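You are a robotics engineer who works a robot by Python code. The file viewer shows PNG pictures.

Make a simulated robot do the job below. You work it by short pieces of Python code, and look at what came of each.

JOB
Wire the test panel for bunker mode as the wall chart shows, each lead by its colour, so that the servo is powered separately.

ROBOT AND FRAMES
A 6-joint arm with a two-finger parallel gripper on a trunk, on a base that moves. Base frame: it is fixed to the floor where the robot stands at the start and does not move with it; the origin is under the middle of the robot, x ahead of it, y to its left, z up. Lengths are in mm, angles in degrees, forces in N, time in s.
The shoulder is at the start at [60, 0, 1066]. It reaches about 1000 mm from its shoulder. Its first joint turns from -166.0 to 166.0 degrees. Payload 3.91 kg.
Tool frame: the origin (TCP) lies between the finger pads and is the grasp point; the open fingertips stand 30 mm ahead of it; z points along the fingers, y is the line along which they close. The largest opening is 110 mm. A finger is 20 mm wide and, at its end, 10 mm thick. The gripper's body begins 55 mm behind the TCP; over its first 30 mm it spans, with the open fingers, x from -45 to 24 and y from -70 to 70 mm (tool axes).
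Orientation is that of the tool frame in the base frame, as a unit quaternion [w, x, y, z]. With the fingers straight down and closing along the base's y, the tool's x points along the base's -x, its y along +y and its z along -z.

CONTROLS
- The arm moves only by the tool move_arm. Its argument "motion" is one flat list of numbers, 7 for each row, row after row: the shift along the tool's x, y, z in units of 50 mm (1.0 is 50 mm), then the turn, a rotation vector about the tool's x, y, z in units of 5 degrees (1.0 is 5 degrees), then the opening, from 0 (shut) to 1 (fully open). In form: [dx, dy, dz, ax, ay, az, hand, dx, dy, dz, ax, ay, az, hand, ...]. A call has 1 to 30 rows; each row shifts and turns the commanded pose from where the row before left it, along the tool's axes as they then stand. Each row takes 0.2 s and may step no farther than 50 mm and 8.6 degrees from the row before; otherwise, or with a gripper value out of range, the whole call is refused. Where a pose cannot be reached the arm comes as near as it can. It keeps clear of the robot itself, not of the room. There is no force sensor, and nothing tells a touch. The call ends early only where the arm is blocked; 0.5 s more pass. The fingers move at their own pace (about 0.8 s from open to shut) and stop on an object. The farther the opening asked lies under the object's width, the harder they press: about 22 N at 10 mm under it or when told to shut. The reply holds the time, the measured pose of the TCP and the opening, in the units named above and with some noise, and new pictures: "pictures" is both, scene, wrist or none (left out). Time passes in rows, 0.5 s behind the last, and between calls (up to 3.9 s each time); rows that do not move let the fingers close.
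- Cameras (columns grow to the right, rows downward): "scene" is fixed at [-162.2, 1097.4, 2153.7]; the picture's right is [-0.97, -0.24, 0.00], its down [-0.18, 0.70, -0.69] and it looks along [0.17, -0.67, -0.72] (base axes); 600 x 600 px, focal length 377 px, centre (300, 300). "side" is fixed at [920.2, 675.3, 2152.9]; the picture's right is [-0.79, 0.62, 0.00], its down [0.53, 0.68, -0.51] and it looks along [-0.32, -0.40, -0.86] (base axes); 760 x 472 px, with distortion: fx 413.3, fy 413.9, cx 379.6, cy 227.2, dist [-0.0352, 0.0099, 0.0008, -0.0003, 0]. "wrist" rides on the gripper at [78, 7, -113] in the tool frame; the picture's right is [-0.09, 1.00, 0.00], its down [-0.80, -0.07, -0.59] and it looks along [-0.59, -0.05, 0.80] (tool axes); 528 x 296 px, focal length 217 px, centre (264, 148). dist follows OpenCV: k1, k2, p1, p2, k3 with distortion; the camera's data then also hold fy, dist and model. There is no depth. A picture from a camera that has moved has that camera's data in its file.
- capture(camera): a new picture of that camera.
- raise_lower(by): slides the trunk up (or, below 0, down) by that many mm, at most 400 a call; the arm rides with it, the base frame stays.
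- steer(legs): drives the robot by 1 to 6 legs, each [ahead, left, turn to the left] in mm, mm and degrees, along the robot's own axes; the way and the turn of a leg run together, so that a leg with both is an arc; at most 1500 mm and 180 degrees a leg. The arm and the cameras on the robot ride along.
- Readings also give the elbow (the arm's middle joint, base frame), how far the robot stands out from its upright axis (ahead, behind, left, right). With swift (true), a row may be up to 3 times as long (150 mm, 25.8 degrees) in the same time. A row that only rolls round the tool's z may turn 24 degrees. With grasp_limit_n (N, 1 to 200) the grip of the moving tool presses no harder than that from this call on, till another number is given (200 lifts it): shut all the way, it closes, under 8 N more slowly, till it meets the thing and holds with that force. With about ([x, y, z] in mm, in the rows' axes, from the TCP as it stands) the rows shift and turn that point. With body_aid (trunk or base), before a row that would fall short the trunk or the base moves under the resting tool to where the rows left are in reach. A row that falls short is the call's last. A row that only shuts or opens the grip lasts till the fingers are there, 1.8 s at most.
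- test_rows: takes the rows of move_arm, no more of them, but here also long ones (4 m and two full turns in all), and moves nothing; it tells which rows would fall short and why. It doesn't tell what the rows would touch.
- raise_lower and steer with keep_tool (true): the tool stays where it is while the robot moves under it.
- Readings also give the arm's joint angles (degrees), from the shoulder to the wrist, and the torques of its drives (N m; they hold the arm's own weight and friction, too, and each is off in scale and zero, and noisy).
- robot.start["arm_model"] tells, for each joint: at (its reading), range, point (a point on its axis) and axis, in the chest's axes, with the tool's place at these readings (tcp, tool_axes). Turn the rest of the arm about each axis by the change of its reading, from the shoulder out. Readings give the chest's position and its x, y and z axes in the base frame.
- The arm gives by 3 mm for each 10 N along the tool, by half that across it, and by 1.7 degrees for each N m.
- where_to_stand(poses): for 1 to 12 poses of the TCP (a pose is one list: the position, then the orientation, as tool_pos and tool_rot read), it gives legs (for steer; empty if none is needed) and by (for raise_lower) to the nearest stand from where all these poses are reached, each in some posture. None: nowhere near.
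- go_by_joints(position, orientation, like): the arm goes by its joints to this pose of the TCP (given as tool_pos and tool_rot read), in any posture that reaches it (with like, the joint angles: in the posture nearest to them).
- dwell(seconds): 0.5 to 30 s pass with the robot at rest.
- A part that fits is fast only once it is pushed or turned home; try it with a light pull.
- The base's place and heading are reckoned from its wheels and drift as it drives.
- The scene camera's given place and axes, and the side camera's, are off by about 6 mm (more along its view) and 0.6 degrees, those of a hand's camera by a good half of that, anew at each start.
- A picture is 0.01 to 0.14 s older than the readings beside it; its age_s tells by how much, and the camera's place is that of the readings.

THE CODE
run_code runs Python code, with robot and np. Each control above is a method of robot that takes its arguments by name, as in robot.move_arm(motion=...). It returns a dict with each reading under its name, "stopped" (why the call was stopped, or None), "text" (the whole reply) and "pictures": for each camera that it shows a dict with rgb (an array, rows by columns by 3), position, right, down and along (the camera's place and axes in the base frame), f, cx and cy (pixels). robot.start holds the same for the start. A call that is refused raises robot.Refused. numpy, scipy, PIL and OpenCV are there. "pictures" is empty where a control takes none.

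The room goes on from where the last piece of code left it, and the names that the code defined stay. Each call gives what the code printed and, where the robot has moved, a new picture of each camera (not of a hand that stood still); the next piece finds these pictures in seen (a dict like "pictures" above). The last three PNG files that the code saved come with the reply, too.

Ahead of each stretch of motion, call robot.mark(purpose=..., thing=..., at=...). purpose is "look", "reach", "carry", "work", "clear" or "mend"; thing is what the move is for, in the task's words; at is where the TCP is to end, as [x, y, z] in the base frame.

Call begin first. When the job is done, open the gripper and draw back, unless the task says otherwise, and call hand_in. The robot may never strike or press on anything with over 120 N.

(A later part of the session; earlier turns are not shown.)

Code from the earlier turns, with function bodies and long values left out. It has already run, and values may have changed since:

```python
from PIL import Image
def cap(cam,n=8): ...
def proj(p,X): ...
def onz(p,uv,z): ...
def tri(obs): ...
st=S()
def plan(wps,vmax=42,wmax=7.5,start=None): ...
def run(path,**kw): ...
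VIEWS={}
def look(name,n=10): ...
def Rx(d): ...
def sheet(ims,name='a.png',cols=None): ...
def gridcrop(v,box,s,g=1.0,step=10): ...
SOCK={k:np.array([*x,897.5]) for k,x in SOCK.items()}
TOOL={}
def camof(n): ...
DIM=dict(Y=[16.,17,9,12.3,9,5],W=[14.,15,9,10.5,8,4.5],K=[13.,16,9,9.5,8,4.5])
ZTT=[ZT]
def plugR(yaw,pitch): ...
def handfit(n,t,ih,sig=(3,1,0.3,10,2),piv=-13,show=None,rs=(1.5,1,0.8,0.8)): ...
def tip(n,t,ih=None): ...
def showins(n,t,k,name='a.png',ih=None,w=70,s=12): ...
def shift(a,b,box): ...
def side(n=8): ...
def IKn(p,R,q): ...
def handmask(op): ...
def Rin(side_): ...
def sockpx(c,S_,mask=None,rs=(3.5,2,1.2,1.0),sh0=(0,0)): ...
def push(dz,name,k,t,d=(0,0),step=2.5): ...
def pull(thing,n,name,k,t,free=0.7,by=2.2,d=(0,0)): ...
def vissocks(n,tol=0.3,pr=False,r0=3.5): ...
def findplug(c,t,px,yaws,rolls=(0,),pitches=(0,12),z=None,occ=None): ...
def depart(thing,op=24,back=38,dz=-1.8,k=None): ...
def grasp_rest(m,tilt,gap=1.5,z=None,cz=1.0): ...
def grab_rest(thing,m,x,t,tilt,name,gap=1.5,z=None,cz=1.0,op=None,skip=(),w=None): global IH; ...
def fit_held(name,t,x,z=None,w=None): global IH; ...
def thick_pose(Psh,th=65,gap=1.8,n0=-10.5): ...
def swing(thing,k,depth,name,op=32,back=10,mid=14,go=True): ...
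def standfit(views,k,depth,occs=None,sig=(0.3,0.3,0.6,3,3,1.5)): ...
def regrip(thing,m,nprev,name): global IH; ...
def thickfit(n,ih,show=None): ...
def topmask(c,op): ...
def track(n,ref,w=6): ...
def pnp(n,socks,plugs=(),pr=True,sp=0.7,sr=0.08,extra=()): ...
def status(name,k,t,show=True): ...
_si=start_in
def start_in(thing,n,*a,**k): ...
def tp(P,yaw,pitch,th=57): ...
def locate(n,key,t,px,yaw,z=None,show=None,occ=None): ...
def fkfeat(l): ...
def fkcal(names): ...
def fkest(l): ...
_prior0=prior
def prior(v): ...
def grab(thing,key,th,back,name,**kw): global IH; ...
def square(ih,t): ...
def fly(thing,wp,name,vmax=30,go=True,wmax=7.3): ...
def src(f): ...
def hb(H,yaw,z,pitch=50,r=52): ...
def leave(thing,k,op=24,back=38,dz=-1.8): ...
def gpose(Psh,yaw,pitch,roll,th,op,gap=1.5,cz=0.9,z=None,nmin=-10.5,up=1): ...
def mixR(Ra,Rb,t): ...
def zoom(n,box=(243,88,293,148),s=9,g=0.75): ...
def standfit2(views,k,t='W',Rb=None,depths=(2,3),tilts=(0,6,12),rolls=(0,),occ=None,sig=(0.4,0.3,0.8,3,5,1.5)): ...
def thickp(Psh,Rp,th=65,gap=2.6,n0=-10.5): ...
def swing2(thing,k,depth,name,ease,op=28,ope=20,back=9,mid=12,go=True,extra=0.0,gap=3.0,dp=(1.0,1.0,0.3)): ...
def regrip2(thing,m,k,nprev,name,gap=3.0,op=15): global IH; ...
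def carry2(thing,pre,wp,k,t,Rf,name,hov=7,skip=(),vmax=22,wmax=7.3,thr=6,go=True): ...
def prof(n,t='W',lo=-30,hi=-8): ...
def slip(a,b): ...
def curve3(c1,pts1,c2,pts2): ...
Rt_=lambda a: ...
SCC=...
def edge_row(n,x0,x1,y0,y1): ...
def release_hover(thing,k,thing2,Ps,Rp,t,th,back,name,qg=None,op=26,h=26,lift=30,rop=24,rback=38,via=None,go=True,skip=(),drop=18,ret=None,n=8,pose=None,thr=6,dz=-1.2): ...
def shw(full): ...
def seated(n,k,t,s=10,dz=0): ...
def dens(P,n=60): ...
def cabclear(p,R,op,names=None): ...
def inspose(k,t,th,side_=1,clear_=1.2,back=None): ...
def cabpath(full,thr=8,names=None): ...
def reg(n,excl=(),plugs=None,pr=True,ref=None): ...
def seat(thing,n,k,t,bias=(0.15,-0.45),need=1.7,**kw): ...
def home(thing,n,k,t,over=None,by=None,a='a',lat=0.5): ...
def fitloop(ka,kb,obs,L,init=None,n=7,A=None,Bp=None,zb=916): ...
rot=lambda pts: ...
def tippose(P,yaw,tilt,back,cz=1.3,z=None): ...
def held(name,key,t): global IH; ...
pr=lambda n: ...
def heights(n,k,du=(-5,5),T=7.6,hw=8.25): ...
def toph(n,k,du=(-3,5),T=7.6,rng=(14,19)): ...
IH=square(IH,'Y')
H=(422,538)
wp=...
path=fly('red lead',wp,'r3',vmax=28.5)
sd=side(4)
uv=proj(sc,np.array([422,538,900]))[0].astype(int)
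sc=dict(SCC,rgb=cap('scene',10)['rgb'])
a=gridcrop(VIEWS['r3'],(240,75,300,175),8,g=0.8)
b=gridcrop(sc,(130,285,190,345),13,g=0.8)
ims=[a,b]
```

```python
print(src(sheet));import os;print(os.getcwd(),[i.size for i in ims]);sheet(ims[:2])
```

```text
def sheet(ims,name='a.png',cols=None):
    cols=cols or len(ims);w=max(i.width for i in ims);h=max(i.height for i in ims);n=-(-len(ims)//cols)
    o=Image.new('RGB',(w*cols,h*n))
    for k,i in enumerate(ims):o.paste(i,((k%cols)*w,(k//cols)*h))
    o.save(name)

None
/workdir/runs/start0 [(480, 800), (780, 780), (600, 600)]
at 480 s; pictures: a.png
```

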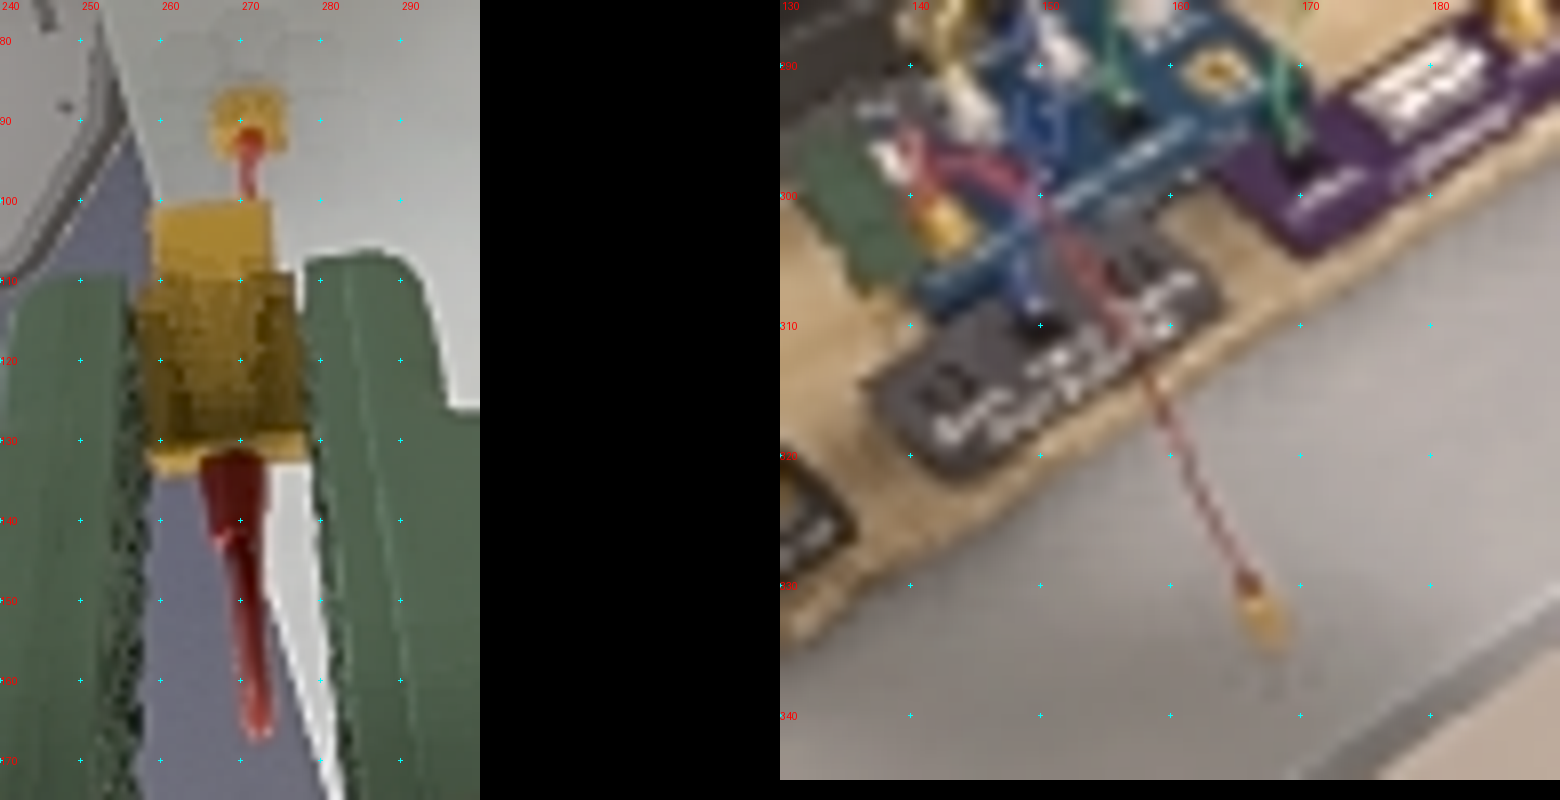

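```python
X,e=tri([(camof('r3'),(271,92.5)),(sc,(166.3,330.8))]);print(X,e)
p,R=TOOL['r3'];print(p+R@IH[0],p-st.p)
print(onz(camof('r3'),np.array([259,99.]),ZTT[0]),onz(camof('r3'),np.array([252.5,78.]),ZTT[0]))
```

```text
[421.93 529.05 910.44] [0.33610366231204897, 0.3361036623120283]
[ 429.41  592.92 1108.74] [-1.26 -0.23  0.36]
[392.21 501.81 859.67] [391.96 544.93 859.67]
at 480 s; pictures: none, as the robot has not moved
```

```python
st.dp=np.array([-0.2,2.2,0.5]);st.dr=np.radians([0.05,-0.5,0.3])
wp=[((431,599,1080),plugR(79,50)),((448,632,1038),plugR(78,55)),((492,666,993),plugR(81,66)),((550,686,955),plugR(86,79)),((588,692,933),plugR(89.5,87))]
path=carry2('red lead',[],wp,'swin','Y',Rin(1),'r4',hov=7,go=False,vmax=20);cabpath(path,thr=20)
for p,R,h in path:print((p+R@IH[0]).round(),R[:,2].round(2))
```

```text
rows 18 qmin [-47.   7.  68. -26.  67. 138.] qmax [-39.  59. 103.   0.  86. 149.] end [-47.  59.  69. -26.  85. 147.] maxstep 4.0 OK
[ 430.  594. 1095.] [-0.01 -0.   -1.  ]
[ 431.  598. 1076.] [-0.01 -0.01 -1.  ]
[ 435.  607. 1061.] [-0.02 -0.04 -1.  ]
[ 443.  622. 1046.] [-0.02 -0.07 -1.  ]
[ 451.  633. 1033.] [-0.03 -0.1  -0.99]
[ 461.  643. 1020.] [-0.04 -0.16 -0.99]
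[ 473.  653. 1008.] [-0.04 -0.21 -0.98]
[487. 661. 997.] [-0.05 -0.26 -0.97]
[501. 668. 986.] [-0.05 -0.31 -0.95]
[516. 674. 975.] [-0.05 -0.37 -0.93]
[532. 679. 965.] [-0.05 -0.43 -0.9 ]
[548. 683. 955.] [-0.04 -0.48 -0.88]
[566. 687. 946.] [-0.03 -0.53 -0.84]
[583. 689. 936.] [-0.02 -0.59 -0.81]
[594. 690. 924.] [-0.02 -0.63 -0.78]
[598. 691. 916.] [-0.02 -0.64 -0.76]
[598. 691. 910.] [-0.02 -0.64 -0.76]
[598. 691. 906.] [-0.02 -0.64 -0.76]
at 480 s; pictures: none, as the robot has not moved
```

```python
path=carry2('red lead',[],wp,'swin','Y',Rin(1),'r4',hov=7,vmax=20)
sd=side(10);sheet([gridcrop(sd,(320,280,410,380),8),Image.fromarray(VIEWS['r4']['rgb']).resize((1056,592),Image.BICUBIC).rotate(180)],'b.png');handfit('r4','Y',IH)
```

```text
rows 18 qmin [-47.   7.  68. -26.  67. 138.] qmax [-39.  59. 103.   0.  86. 149.] end [-47.  59.  69. -26.  85. 147.] maxstep 4.0 OK
every row is in reach
t 484.2 p [598.13 716.12 937.8 ] err [-0.65  0.94  0.35] rot err [-0.09 -0.63  0.27] op 14.7 q [-47.2  58.5  69.3 -26.3  84.4 147.4] tq [  0.74 -27.79  -6.1   -1.17   0.44   0.18] chest [  73.86  447.13 1065.3 ]  
pnp r4 [ 0.29  0.13 -0.29  0.   -0.    0.  ] ['swin'] [] tracked 0 med res 0.27
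tip [ 0.33 -1.93  5.84]
r4 cam [ 0.4  -0.62  0.07  0.05  0.09  0.05] read [-0.7   0.57  1.08  0.01  0.01  0.02] 
    fk [-0.58 -1.07  2.79  0.05 -0.09  0.  ] cmd [-0.05 -0.37  0.73  0.11  0.65 -0.25]
fit [ 0.11 -0.13 -0.13 -1.39  0.98] +- [0.14 0.19 0.33 0.71 0.6 ] n [57] rms 0.56
at 486 s; pictures: scene, wrist, side, a.png
```

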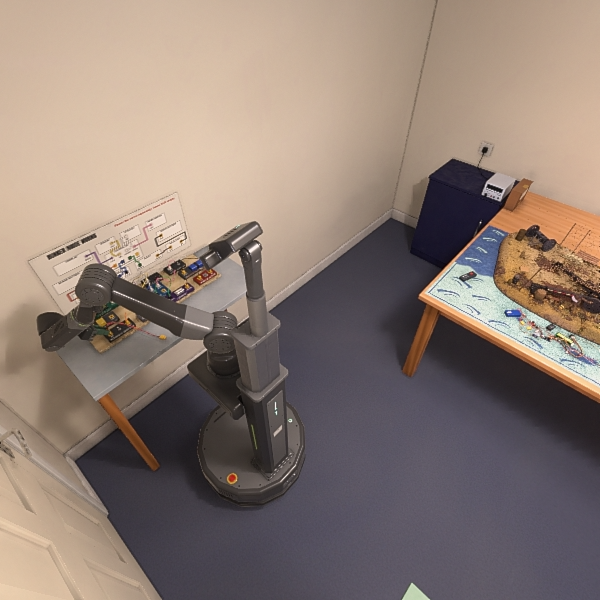

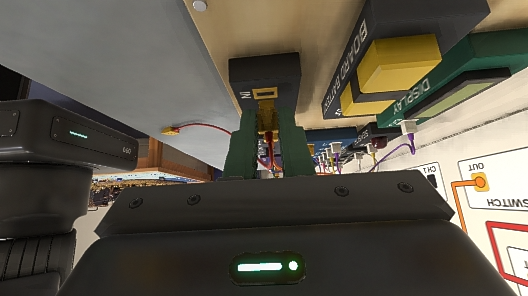

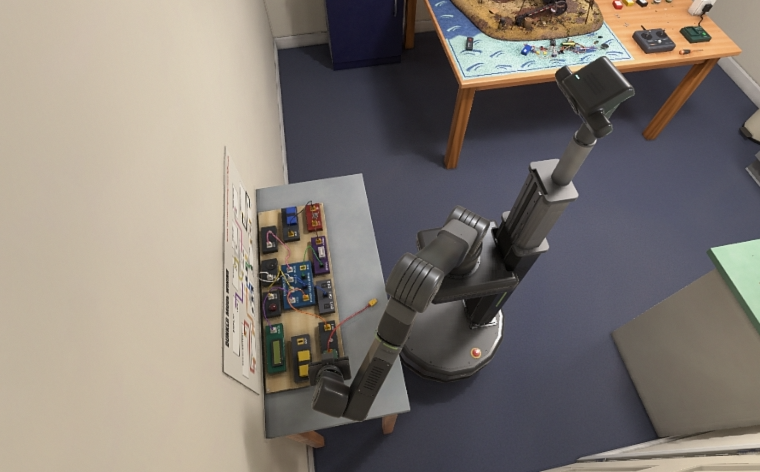

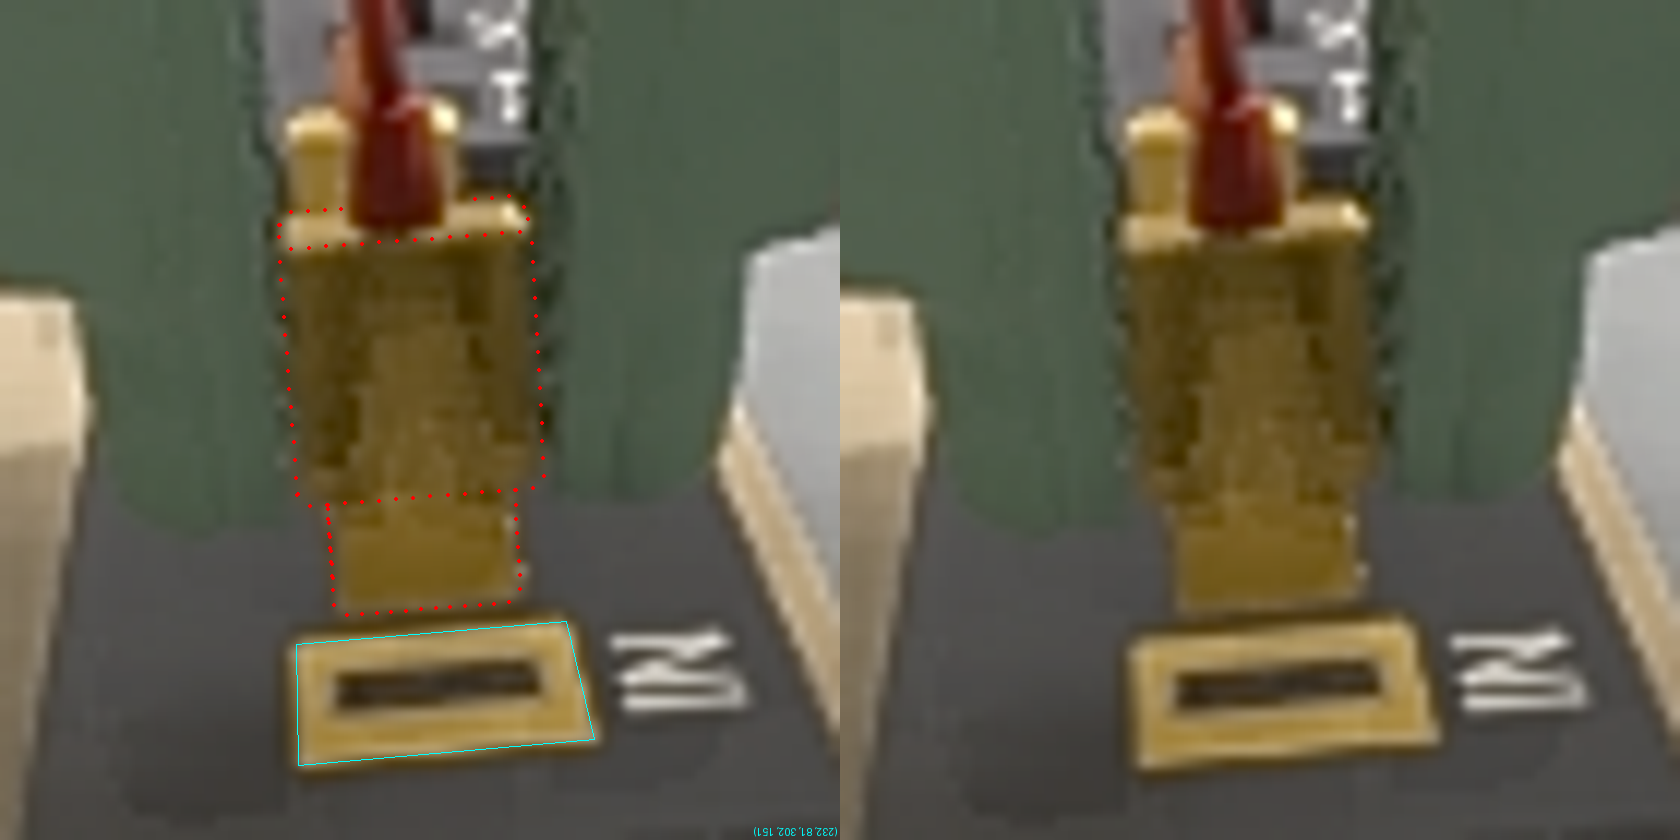

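```python
ok=seat('red lead','r4','swin','Y',bias=(-0.1,-0.4));print(ok,st.tq)
```

```text
t 487.2 p [597.14 718.2  931.7 ] err [-1.2   1.49  3.89] rot err [-0.41 -0.74  0.2 ] op 14.7 q [-47.4  59.3  69.2 -26.4  83.9 147.9] tq [  0.37 -24.82  -5.07  -0.46   0.15   0.28] chest [  73.59  446.99 1065.4 ]  
pnp r4a [0. 0. 0. 0. 0. 0.] [] [] tracked 0 med res None
tip [-0.64 -0.2  -0.72] lag [-0.59  0.7   2.27]
plug in hand (0.1, np.float64(0.63), np.float64(0.63))
NOT IN
False [  0.37 -24.82  -5.07  -0.46   0.15   0.28]
at 487 s; pictures: scene, wrist, side, a.png
```

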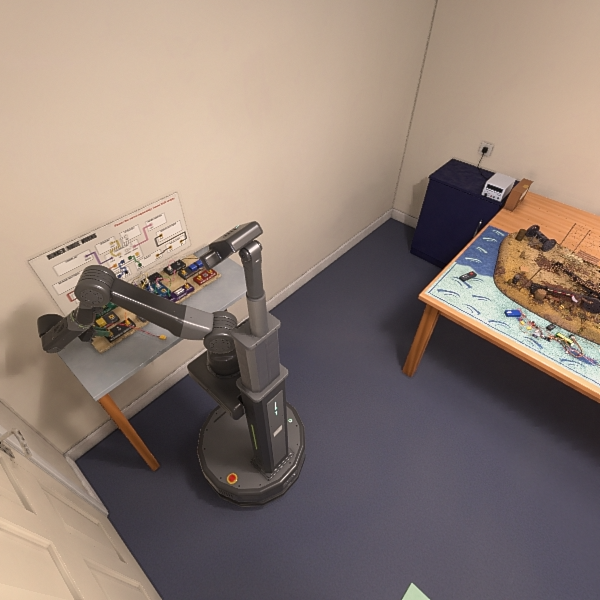

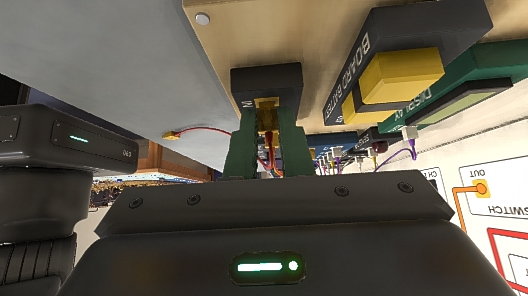

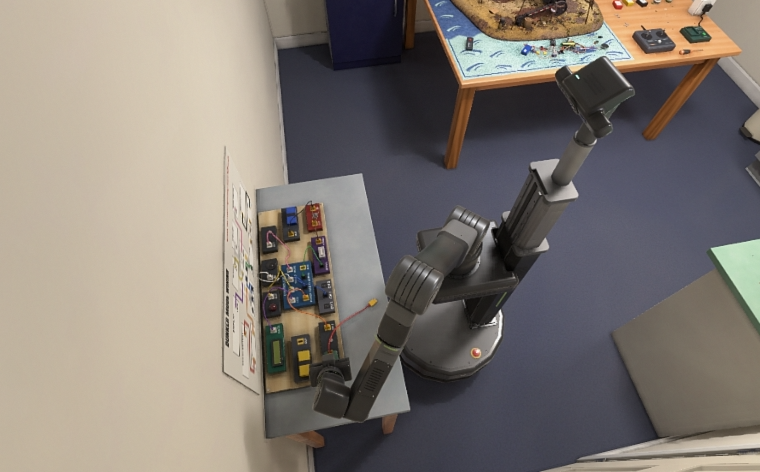

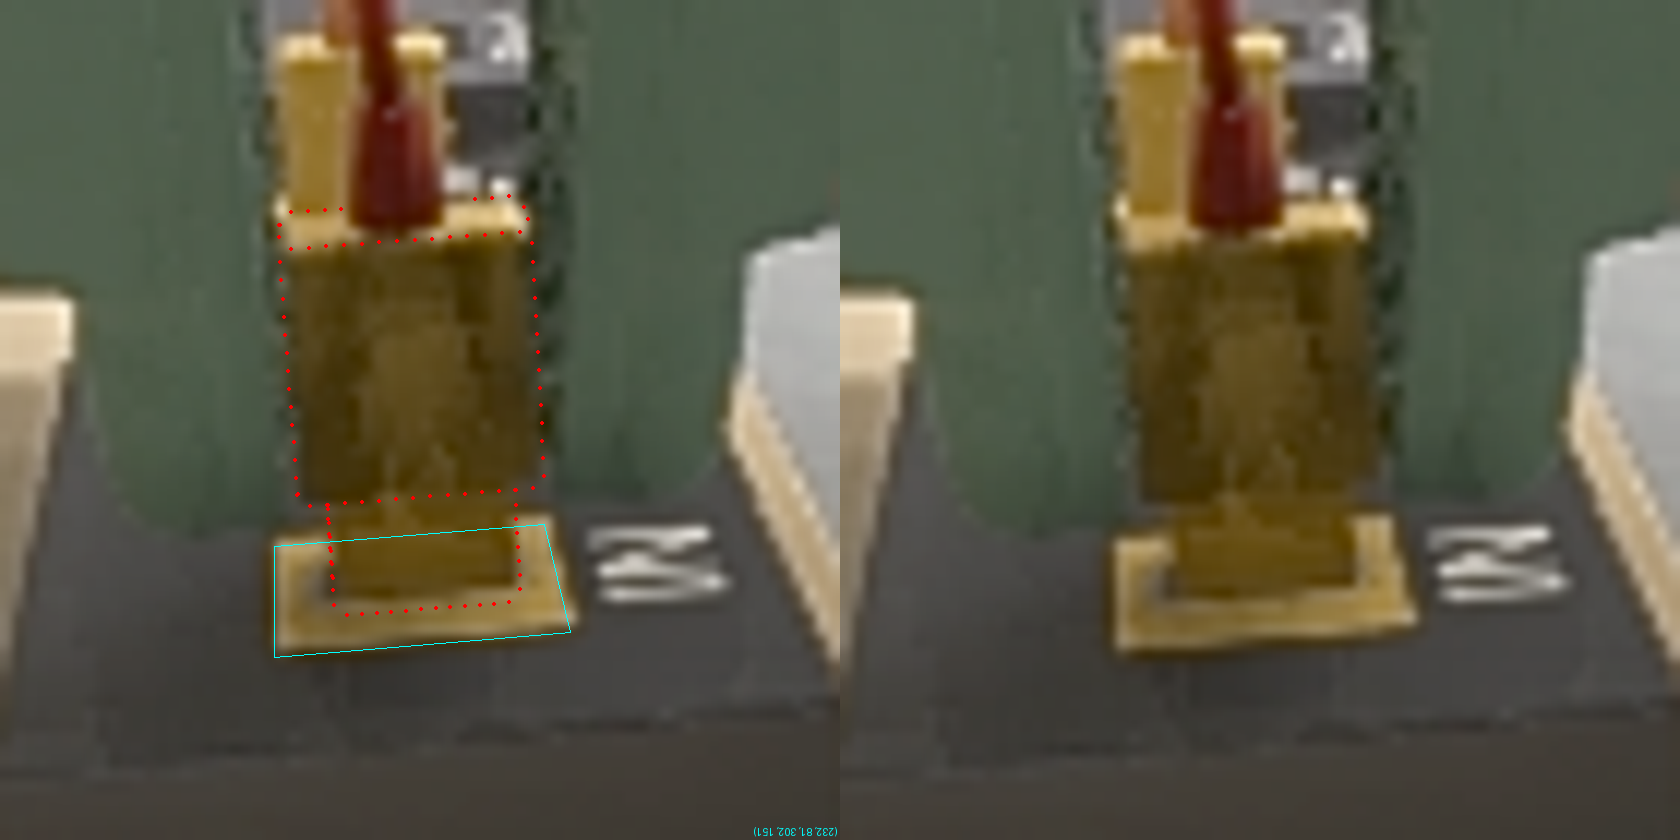

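```python
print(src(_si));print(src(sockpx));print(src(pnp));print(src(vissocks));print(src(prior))
c=camof('r4a');m=handmask(VIEWS['r4a']['log']['op']);print(sockpx(c,SOCK['swin'],m,rs=(2,1.2,1.0)),proj(c,SOCK['swin']))
```

```text
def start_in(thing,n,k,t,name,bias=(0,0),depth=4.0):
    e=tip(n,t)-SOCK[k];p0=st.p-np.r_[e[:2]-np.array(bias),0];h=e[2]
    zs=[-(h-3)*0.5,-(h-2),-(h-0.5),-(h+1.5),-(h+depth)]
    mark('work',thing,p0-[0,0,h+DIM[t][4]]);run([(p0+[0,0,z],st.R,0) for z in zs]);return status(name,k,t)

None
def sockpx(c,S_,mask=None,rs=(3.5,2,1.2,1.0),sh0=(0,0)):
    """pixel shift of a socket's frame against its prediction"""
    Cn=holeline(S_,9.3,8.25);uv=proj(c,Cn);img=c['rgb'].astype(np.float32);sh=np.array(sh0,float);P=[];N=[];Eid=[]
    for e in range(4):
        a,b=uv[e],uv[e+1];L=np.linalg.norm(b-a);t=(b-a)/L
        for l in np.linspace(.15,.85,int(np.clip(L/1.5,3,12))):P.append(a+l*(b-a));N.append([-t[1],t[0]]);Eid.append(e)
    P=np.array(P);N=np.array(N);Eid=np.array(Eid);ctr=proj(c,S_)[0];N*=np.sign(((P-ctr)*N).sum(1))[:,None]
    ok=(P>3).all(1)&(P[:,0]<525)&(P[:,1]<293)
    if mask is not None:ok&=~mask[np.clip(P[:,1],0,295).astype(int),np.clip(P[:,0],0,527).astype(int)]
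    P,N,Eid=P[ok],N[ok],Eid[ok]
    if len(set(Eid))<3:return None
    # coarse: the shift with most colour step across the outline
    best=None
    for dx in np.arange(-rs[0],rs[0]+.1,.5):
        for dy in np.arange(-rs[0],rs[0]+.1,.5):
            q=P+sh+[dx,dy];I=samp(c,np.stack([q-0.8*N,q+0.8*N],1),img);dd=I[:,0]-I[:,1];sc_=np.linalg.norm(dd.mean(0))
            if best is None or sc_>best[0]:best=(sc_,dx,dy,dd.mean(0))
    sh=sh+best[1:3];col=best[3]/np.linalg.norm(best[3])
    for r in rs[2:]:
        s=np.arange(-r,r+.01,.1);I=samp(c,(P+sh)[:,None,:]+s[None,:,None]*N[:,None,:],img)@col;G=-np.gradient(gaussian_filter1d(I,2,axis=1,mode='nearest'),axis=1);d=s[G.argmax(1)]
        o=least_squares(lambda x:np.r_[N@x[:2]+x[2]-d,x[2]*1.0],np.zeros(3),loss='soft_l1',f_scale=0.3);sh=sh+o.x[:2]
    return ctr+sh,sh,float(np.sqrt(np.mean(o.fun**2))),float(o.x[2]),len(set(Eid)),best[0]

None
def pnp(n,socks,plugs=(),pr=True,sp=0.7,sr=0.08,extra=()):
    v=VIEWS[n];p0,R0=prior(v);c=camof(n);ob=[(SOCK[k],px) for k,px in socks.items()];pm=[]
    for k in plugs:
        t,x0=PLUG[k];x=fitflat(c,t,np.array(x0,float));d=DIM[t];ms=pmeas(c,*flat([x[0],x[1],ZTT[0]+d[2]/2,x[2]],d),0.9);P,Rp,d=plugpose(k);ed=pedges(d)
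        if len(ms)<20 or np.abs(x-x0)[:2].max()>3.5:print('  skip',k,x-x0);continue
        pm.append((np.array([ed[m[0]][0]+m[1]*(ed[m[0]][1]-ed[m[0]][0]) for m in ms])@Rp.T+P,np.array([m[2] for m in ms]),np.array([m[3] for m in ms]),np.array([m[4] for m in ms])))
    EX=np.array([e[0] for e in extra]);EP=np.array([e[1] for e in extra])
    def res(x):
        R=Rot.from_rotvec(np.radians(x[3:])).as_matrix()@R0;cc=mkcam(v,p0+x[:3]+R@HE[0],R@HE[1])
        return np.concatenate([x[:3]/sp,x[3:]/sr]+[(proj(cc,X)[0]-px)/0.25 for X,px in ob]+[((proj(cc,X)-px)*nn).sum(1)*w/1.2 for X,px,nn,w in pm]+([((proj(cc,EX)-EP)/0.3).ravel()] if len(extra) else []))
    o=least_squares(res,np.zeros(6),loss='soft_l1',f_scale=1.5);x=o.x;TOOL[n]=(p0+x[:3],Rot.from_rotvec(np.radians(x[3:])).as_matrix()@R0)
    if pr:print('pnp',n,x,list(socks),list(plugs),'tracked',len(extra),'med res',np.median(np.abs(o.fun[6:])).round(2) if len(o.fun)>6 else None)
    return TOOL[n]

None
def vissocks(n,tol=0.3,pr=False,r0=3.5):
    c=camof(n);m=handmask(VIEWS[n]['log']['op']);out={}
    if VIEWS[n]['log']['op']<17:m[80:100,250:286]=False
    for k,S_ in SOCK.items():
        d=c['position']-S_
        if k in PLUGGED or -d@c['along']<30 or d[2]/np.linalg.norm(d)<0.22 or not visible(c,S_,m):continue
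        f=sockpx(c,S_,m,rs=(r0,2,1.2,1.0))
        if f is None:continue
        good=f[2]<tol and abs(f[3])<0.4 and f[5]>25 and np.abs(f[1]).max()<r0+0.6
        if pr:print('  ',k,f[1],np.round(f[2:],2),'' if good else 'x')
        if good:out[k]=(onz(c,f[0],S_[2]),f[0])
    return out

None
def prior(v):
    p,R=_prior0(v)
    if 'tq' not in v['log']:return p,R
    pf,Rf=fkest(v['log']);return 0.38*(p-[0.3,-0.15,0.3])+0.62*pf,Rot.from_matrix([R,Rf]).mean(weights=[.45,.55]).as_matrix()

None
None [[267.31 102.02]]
at 487 s; pictures: none, as the robot has not moved
```

```python
def regframe(n,k):
    TOOL[n]=prior(VIEWS[n]);c=camof(n);m=np.zeros((296,528),bool);m[101:140,258:276]=True;m[108:140]=True
    f=sockpx(c,SOCK[k],m,rs=(1.5,1.2,1.0,0.8));print(f)
    if f is not None:pnp(n,{k:f[0]},[],True)
    return tip(n,'Y')-SOCK[k]
print(regframe('r4a','swin'))
for n in ('r4','r4a'):
    l=VIEWS[n]['log'];print(n,'cmd',l['p'].round(2),'read',l['mp'].round(2),'prior0',_prior0(VIEWS[n])[0].round(2),'fk',fkest(l)[0].round(2),'tool',TOOL[n][0].round(2))
for n in ('o7','o7a','o7b','o7c'):
    l=VIEWS[n]['log'];print(n,'cmd',l['p'].round(2),'read',l['mp'].round(2),'prior0',_prior0(VIEWS[n])[0].round(2),'fk',fkest(l)[0].round(2),'tool',TOOL[n][0].round(2))
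showins('r4a','Y','swin')
```

```text
(array([267.08, 102.58]), array([-0.23,  0.55]), 0.13475383631741336, 0.14559922501894138, 3, np.float32(111.14655))
pnp r4a [ 0.18  0.13 -0.32  0.   -0.    0.  ] ['swin'] [] tracked 0 med res 0.23
[-0.46 -0.07 -1.04]
r4 cmd [598.77 715.18 937.45] read [598.13 716.12 937.8 ] prior0 [598.68 715.53 937.29] fk [598.64 715.26 937.03] tool [598.83 715.55 936.72]
r4a cmd [598.34 716.71 927.81] read [597.14 718.2  931.7 ] prior0 [597.43 717.67 931.18] fk [598.14 717.16 929.6 ] tool [597.94 717.54 929.77]
o7 cmd [652.89 524.18 936.76] read [652.62 525.8  937.6 ] prior0 [652.68 525.   937.38] fk [652.33 525.86 936.92] tool [652.4  526.01 937.02]
o7a cmd [653.55 524.28 926.02] read [653.   525.09 929.1 ] prior0 [653.77 525.83 928.43] fk [653.19 526.09 927.73] tool [653.41 525.93 927.87]
o7b cmd [653.53 523.78 913.83] read [652.96 524.51 921.6 ] prior0 [654.43 525.31 921.44] fk [653.8  526.01 920.09] tool [653.56 526.17 920.48]
o7c cmd [653.55 524.28 922.02] read [653.29 524.11 921.9 ] prior0 [654.2  524.97 921.53] fk [653.58 525.51 920.98] tool [653.82 525.84 920.6 ]
at 487 s; pictures: a.png
```

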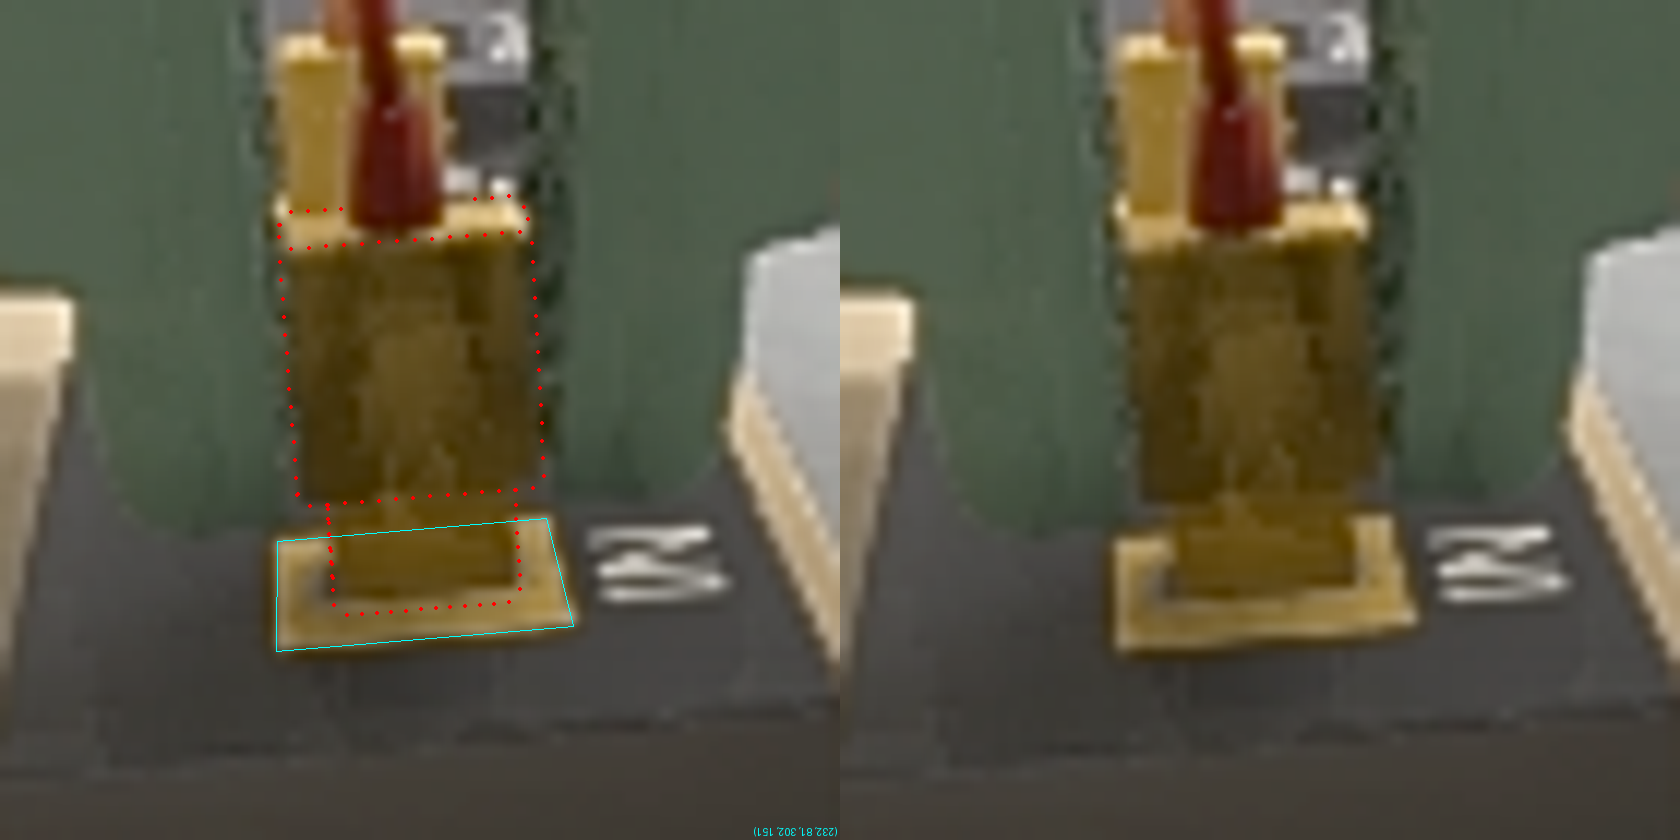

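```python
e=push(1.0,'r4d','swin','Y',d=(0.5,-1.1));print(regframe('r4d','swin'),slip('r4','r4d'));showins('r4d','Y','swin')
```

```text
t 487.6 p [597.37 717.98 929.9 ] err [-1.47  2.37  3.09] rot err [-0.21 -0.61  0.15] op 14.7 q [-47.3  59.3  69.2 -26.3  83.8 147.8] tq [  3.15 -24.54  -5.18  -0.6    0.24   0.19] chest [  73.45  447.26 1065.4 ]  
pnp r4d [0. 0. 0. 0. 0. 0.] [] [] tracked 0 med res None
tip [-0.11 -0.51 -1.59] lag [-0.47  1.4   2.46]
(array([266.8 , 104.09]), array([0.12, 1.16]), 0.1218208799995325, 0.26925472951367935, 3, np.float32(91.42329))
pnp r4d [-0.02  0.25 -0.75  0.01  0.   -0.  ] ['swin'] [] tracked 0 med res 0.31
[-0.13 -0.26 -2.34] (0.0, np.float64(0.69), np.float64(0.69))
at 488 s; pictures: scene, wrist, side, a.png
```

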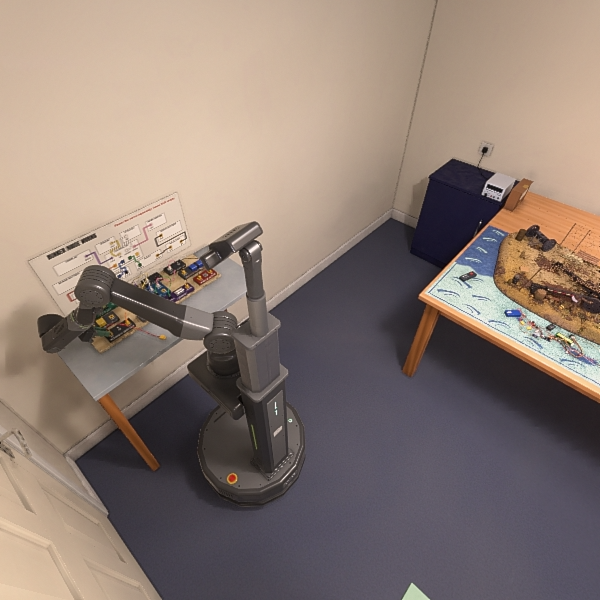

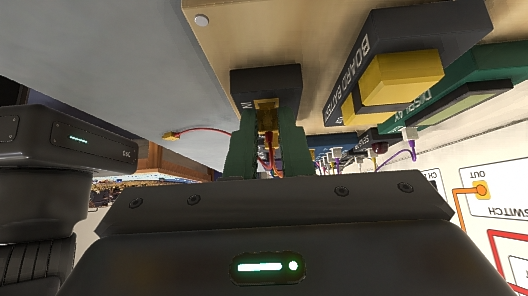

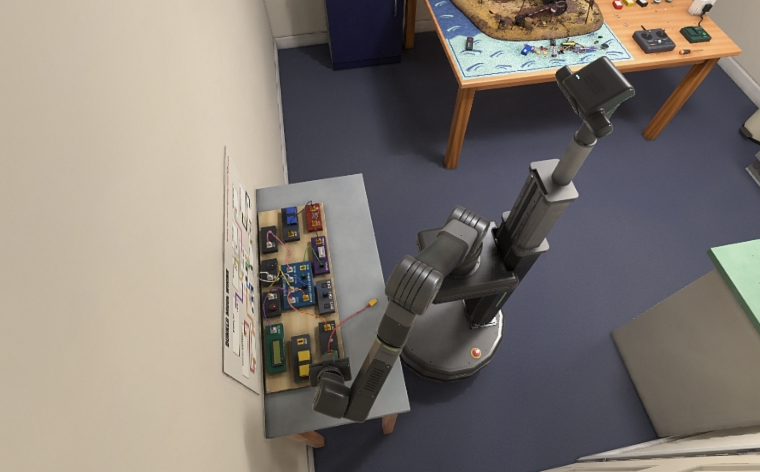

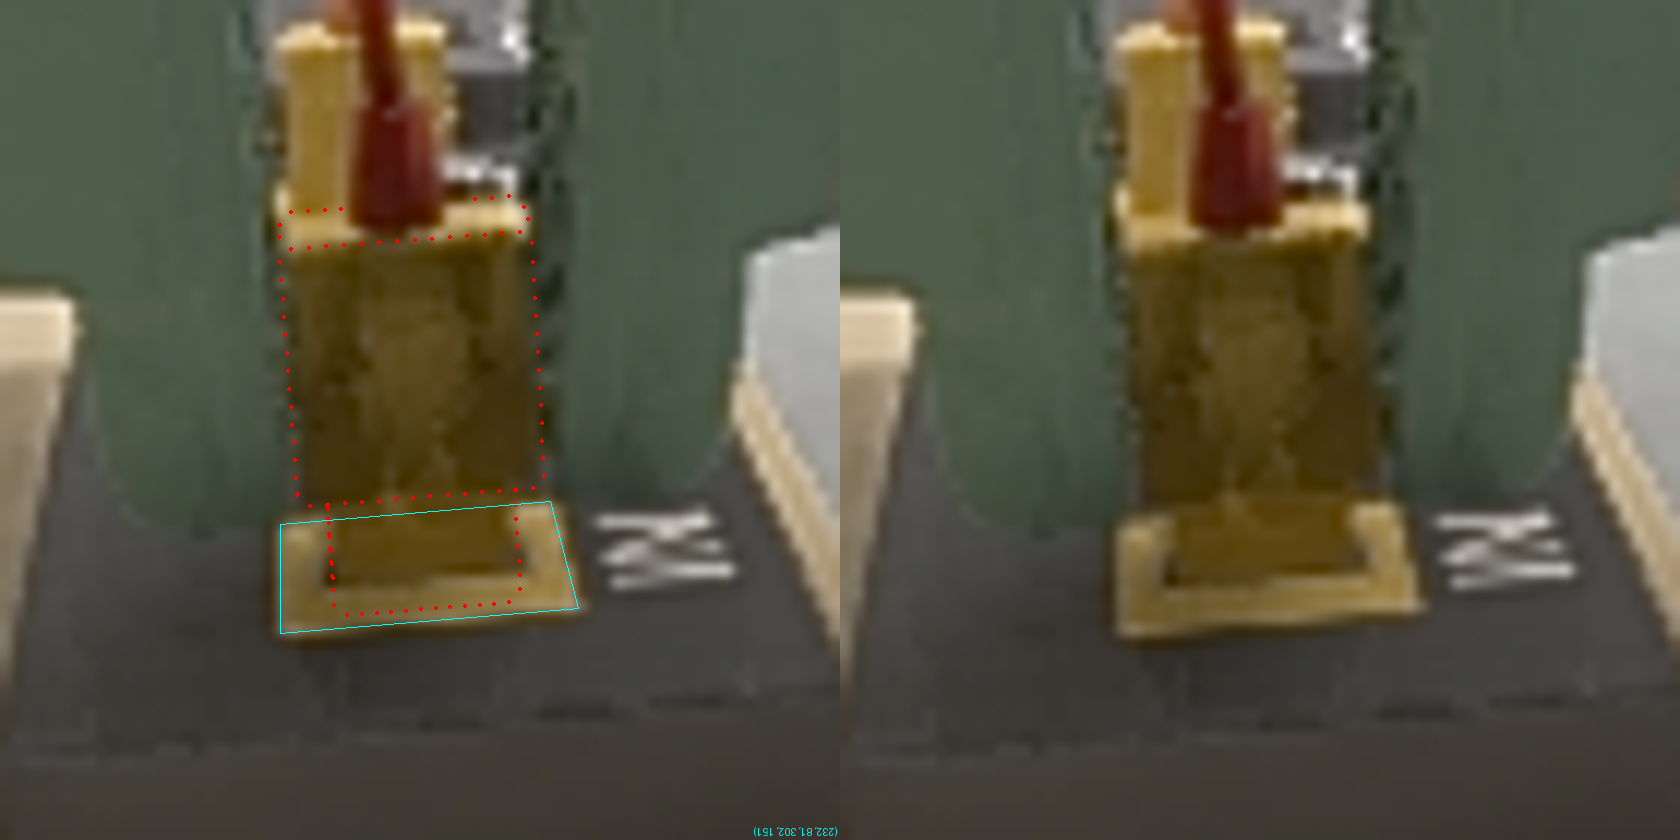

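```python
n='r4';k='swin';t='Y';L=DIM[t][4];e=tip('r4d',t)-SOCK[k];p,R=TOOL['r4d'];lag=(p-st.p)[2]-st.free;print(st.free,lag)
d=np.array([0,0.]);st.d=np.array([0,-0.6])
e=push(L+e[2]+7.3-lag,'r4b',k,t,d=d);print(slip('r4d','r4b'))
```

```text
-0.7271901159773506 2.4343575256554004
t 488.8 p [598.   717.64 923.4 ] err [-0.84  2.03  7.74] rot err [-0.59 -0.75  0.27] op 14.7 q [-47.4  60.2  69.  -26.6  83.6 148.3] tq [  1.87 -19.95  -4.1    0.39  -1.1    0.26] chest [  73.74  448.2  1066.8 ]  
pnp r4b [0. 0. 0. 0. 0. 0.] [] [] tracked 0 med res None
tip [ 0.25 -0.69 -8.31] lag [-0.18  1.52  6.71]
(0.0, np.float64(0.76), np.float64(0.76))
at 489 s; pictures: scene, wrist, side, a.png
```

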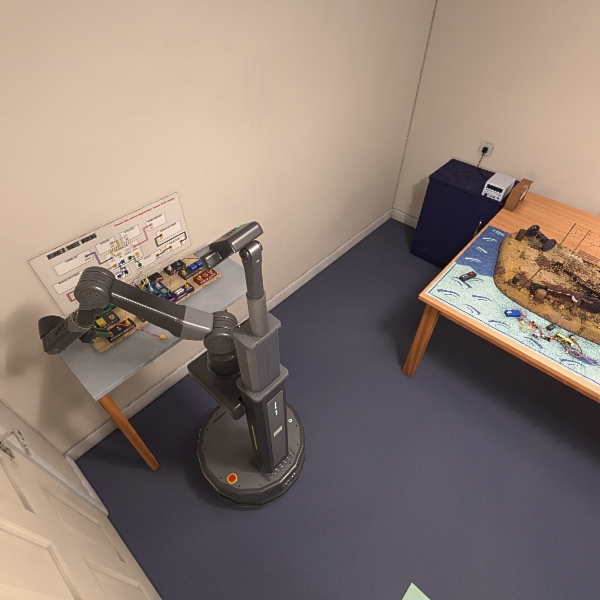

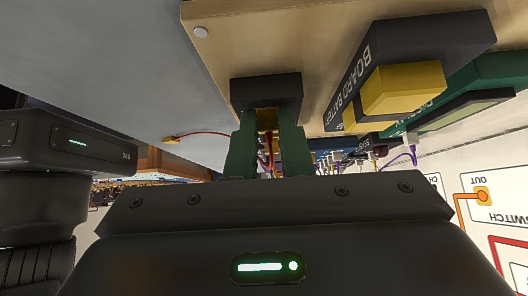

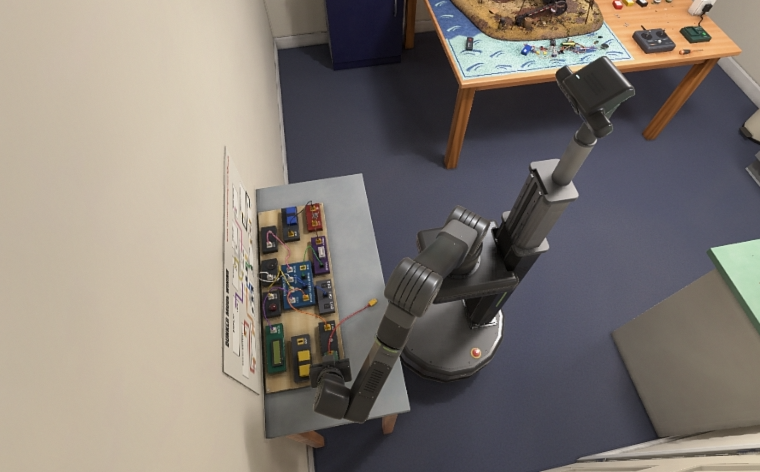

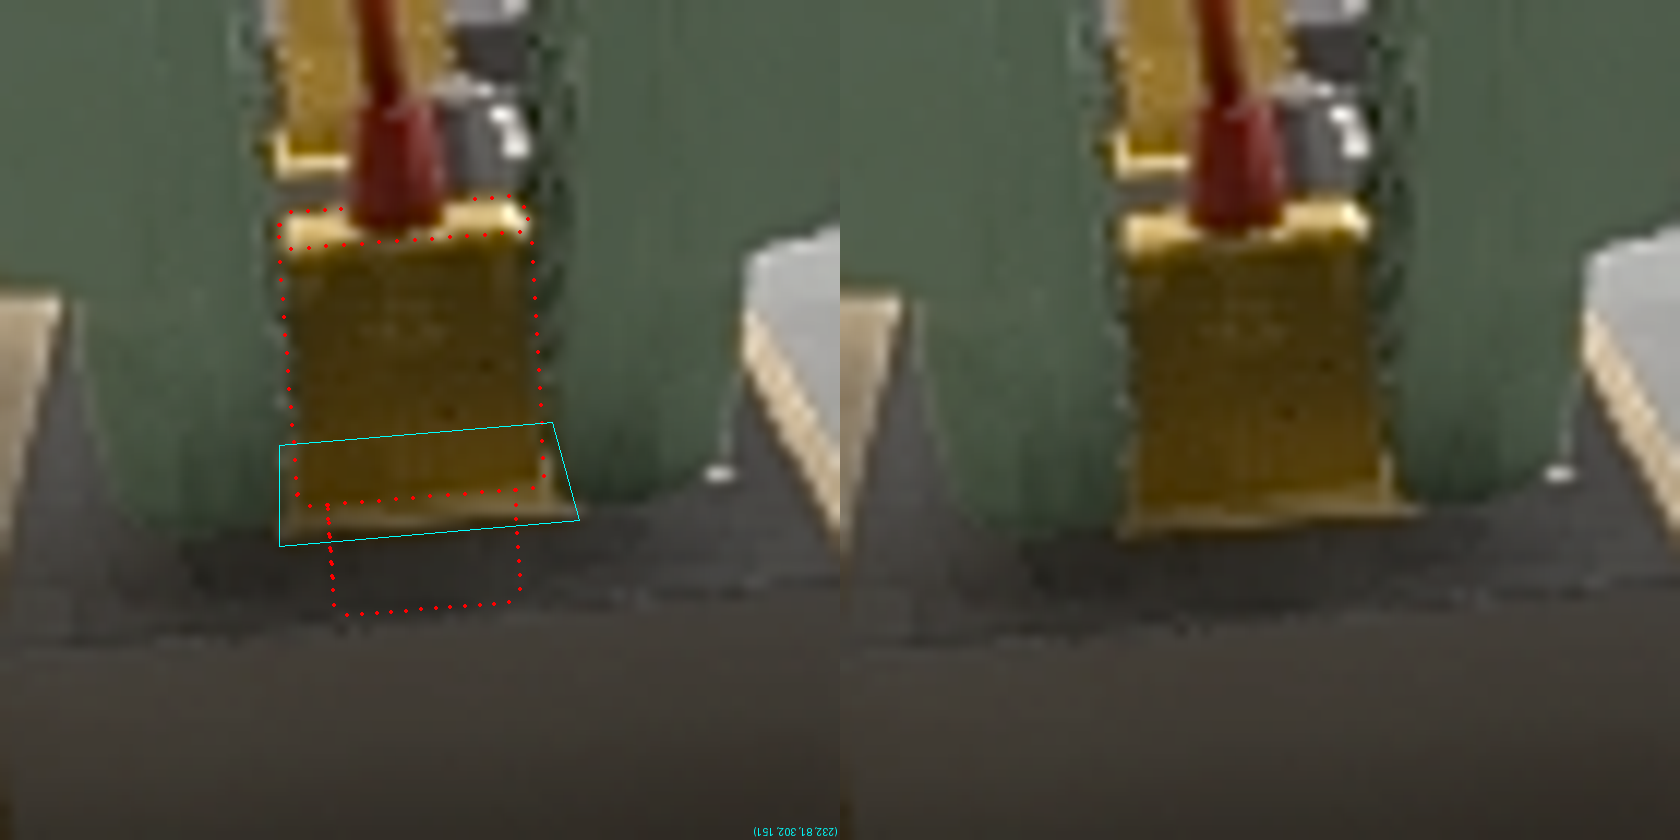

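```python
e=push(1.4,'r4e','swin','Y');print(slip('r4b','r4e'),'panel',shift('r4b','r4e',(225,65,310,92)),'plug',shift('r4b','r4e',(260,124,278,142)))
```

```text
t 489.4 p [598.64 717.07 921.3 ] err [-0.2   1.46  7.04] rot err [-0.92 -0.8   0.36] op 14.8 q [-47.5  60.5  68.8 -26.8  83.8 148.4] tq [  0.65 -18.21  -4.23   0.78  -1.64   0.29] chest [  73.44  447.93 1066.9 ]  
pnp r4e [0. 0. 0. 0. 0. 0.] [] [] tracked 0 med res None
tip [ 0.36 -0.2  -9.44] lag [-0.17  2.23  6.85]
(-0.3, np.float64(0.85), np.float64(0.74)) panel (array([0.12, 0.88]), 1.0) plug (array([0.  , 0.25]), 0.94)
at 489 s; pictures: scene, wrist, side, a.png
```

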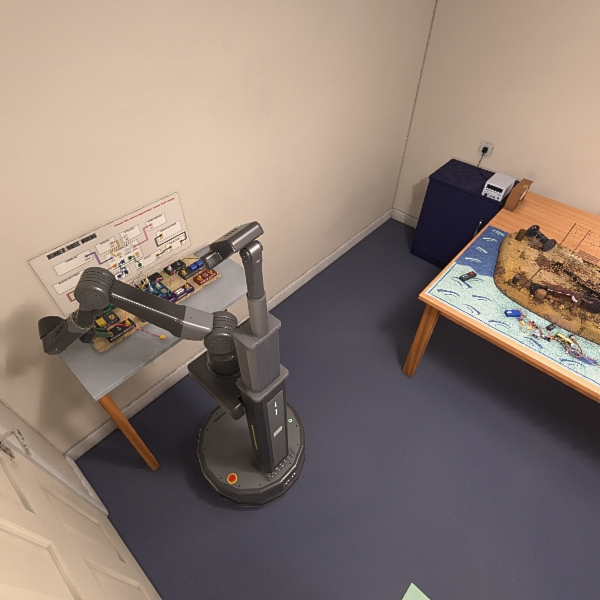

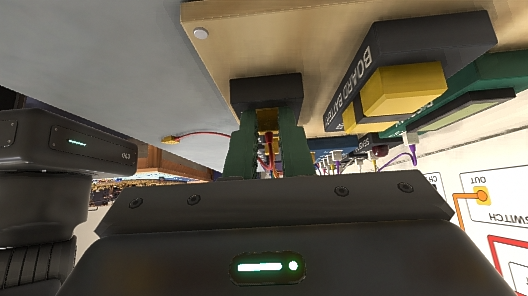

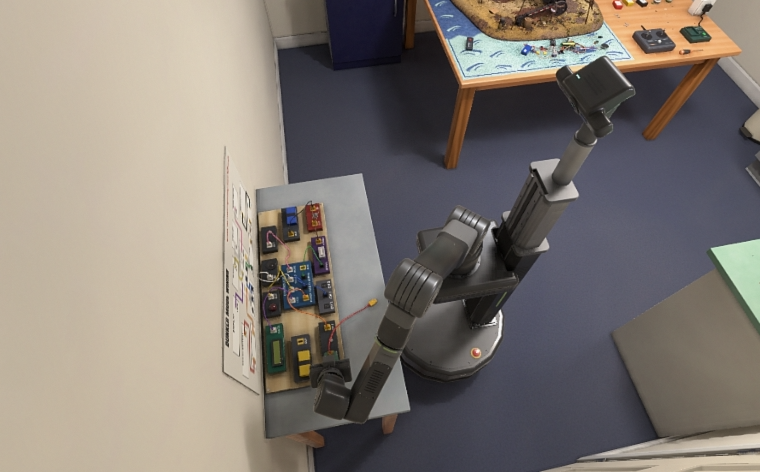

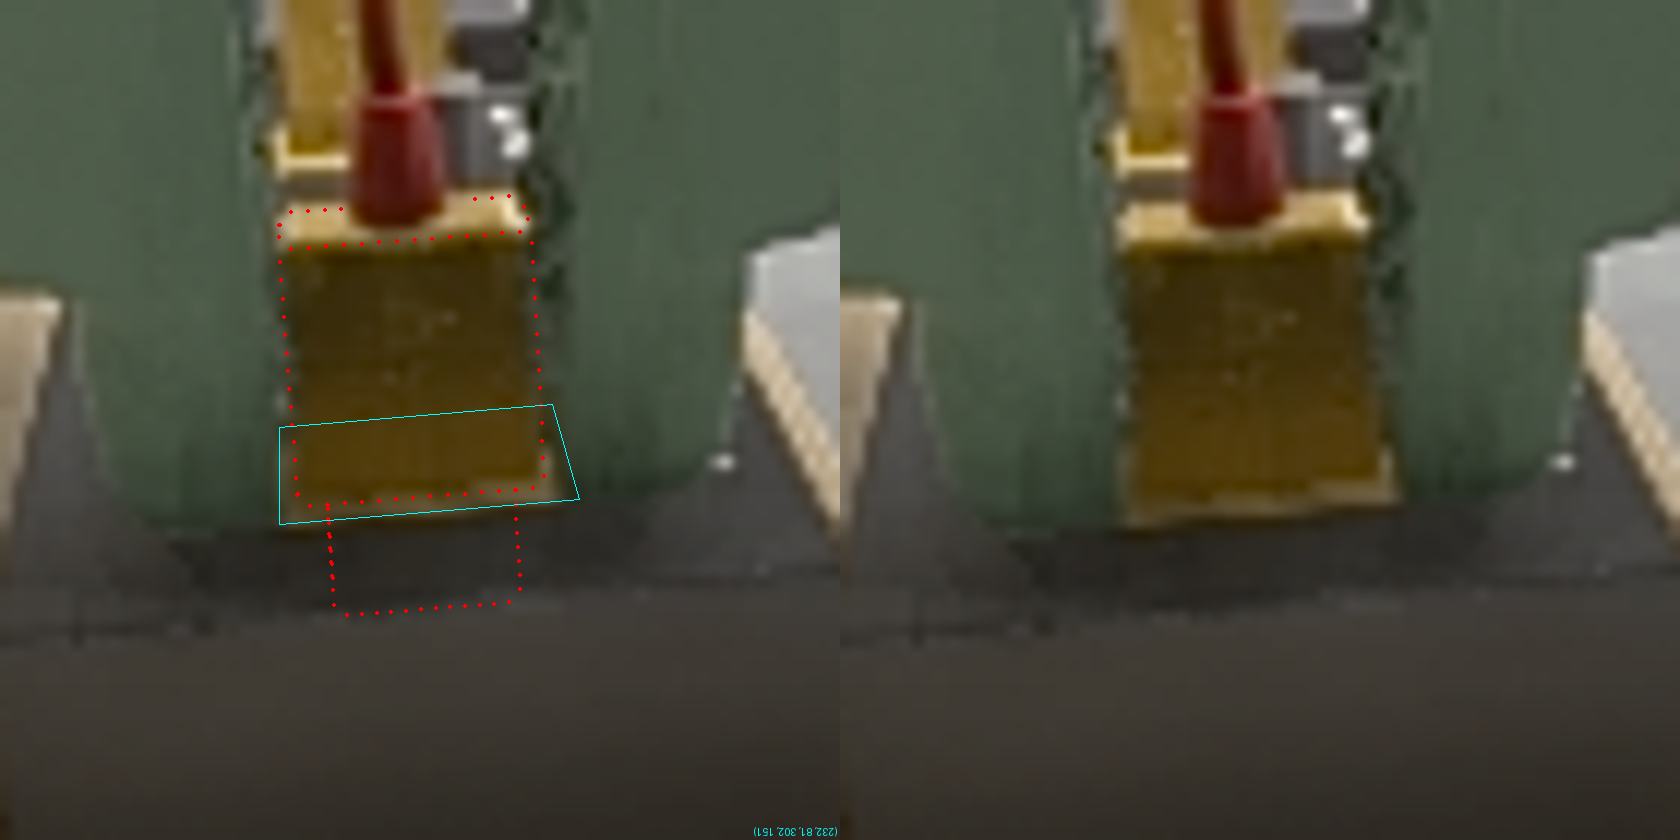

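```python
e2=pull('red lead','r4e','r4c','swin','Y',free=-0.2,by=1.8,d=(0,0.4));showins('r4c','Y','swin');print(slip('r4e','r4c'))
```

```text
t 490.1 p [598.35 716.35 922.8 ] err [-0.5   0.34 -0.31] rot err [ 0.11 -0.59  0.29] op 14.7 q [-47.2  59.7  69.4 -26.1  82.9 148. ] tq [  2.73 -29.91  -6.04  -1.94   1.48   0.23] chest [  74.39  447.41 1066.2 ]  
pnp r4c [0. 0. 0. 0. 0. 0.] [] [] tracked 0 med res None
tip [ 0.08 -0.77 -8.69] lag [-0.25  0.47 -0.77]
panel (array([ 0.  , -0.25]), 1.0) plug (array([0.  , 0.38]), 0.9)
(0.0, np.float64(0.99), np.float64(0.99))
at 490 s; pictures: scene, wrist, side, a.png
```

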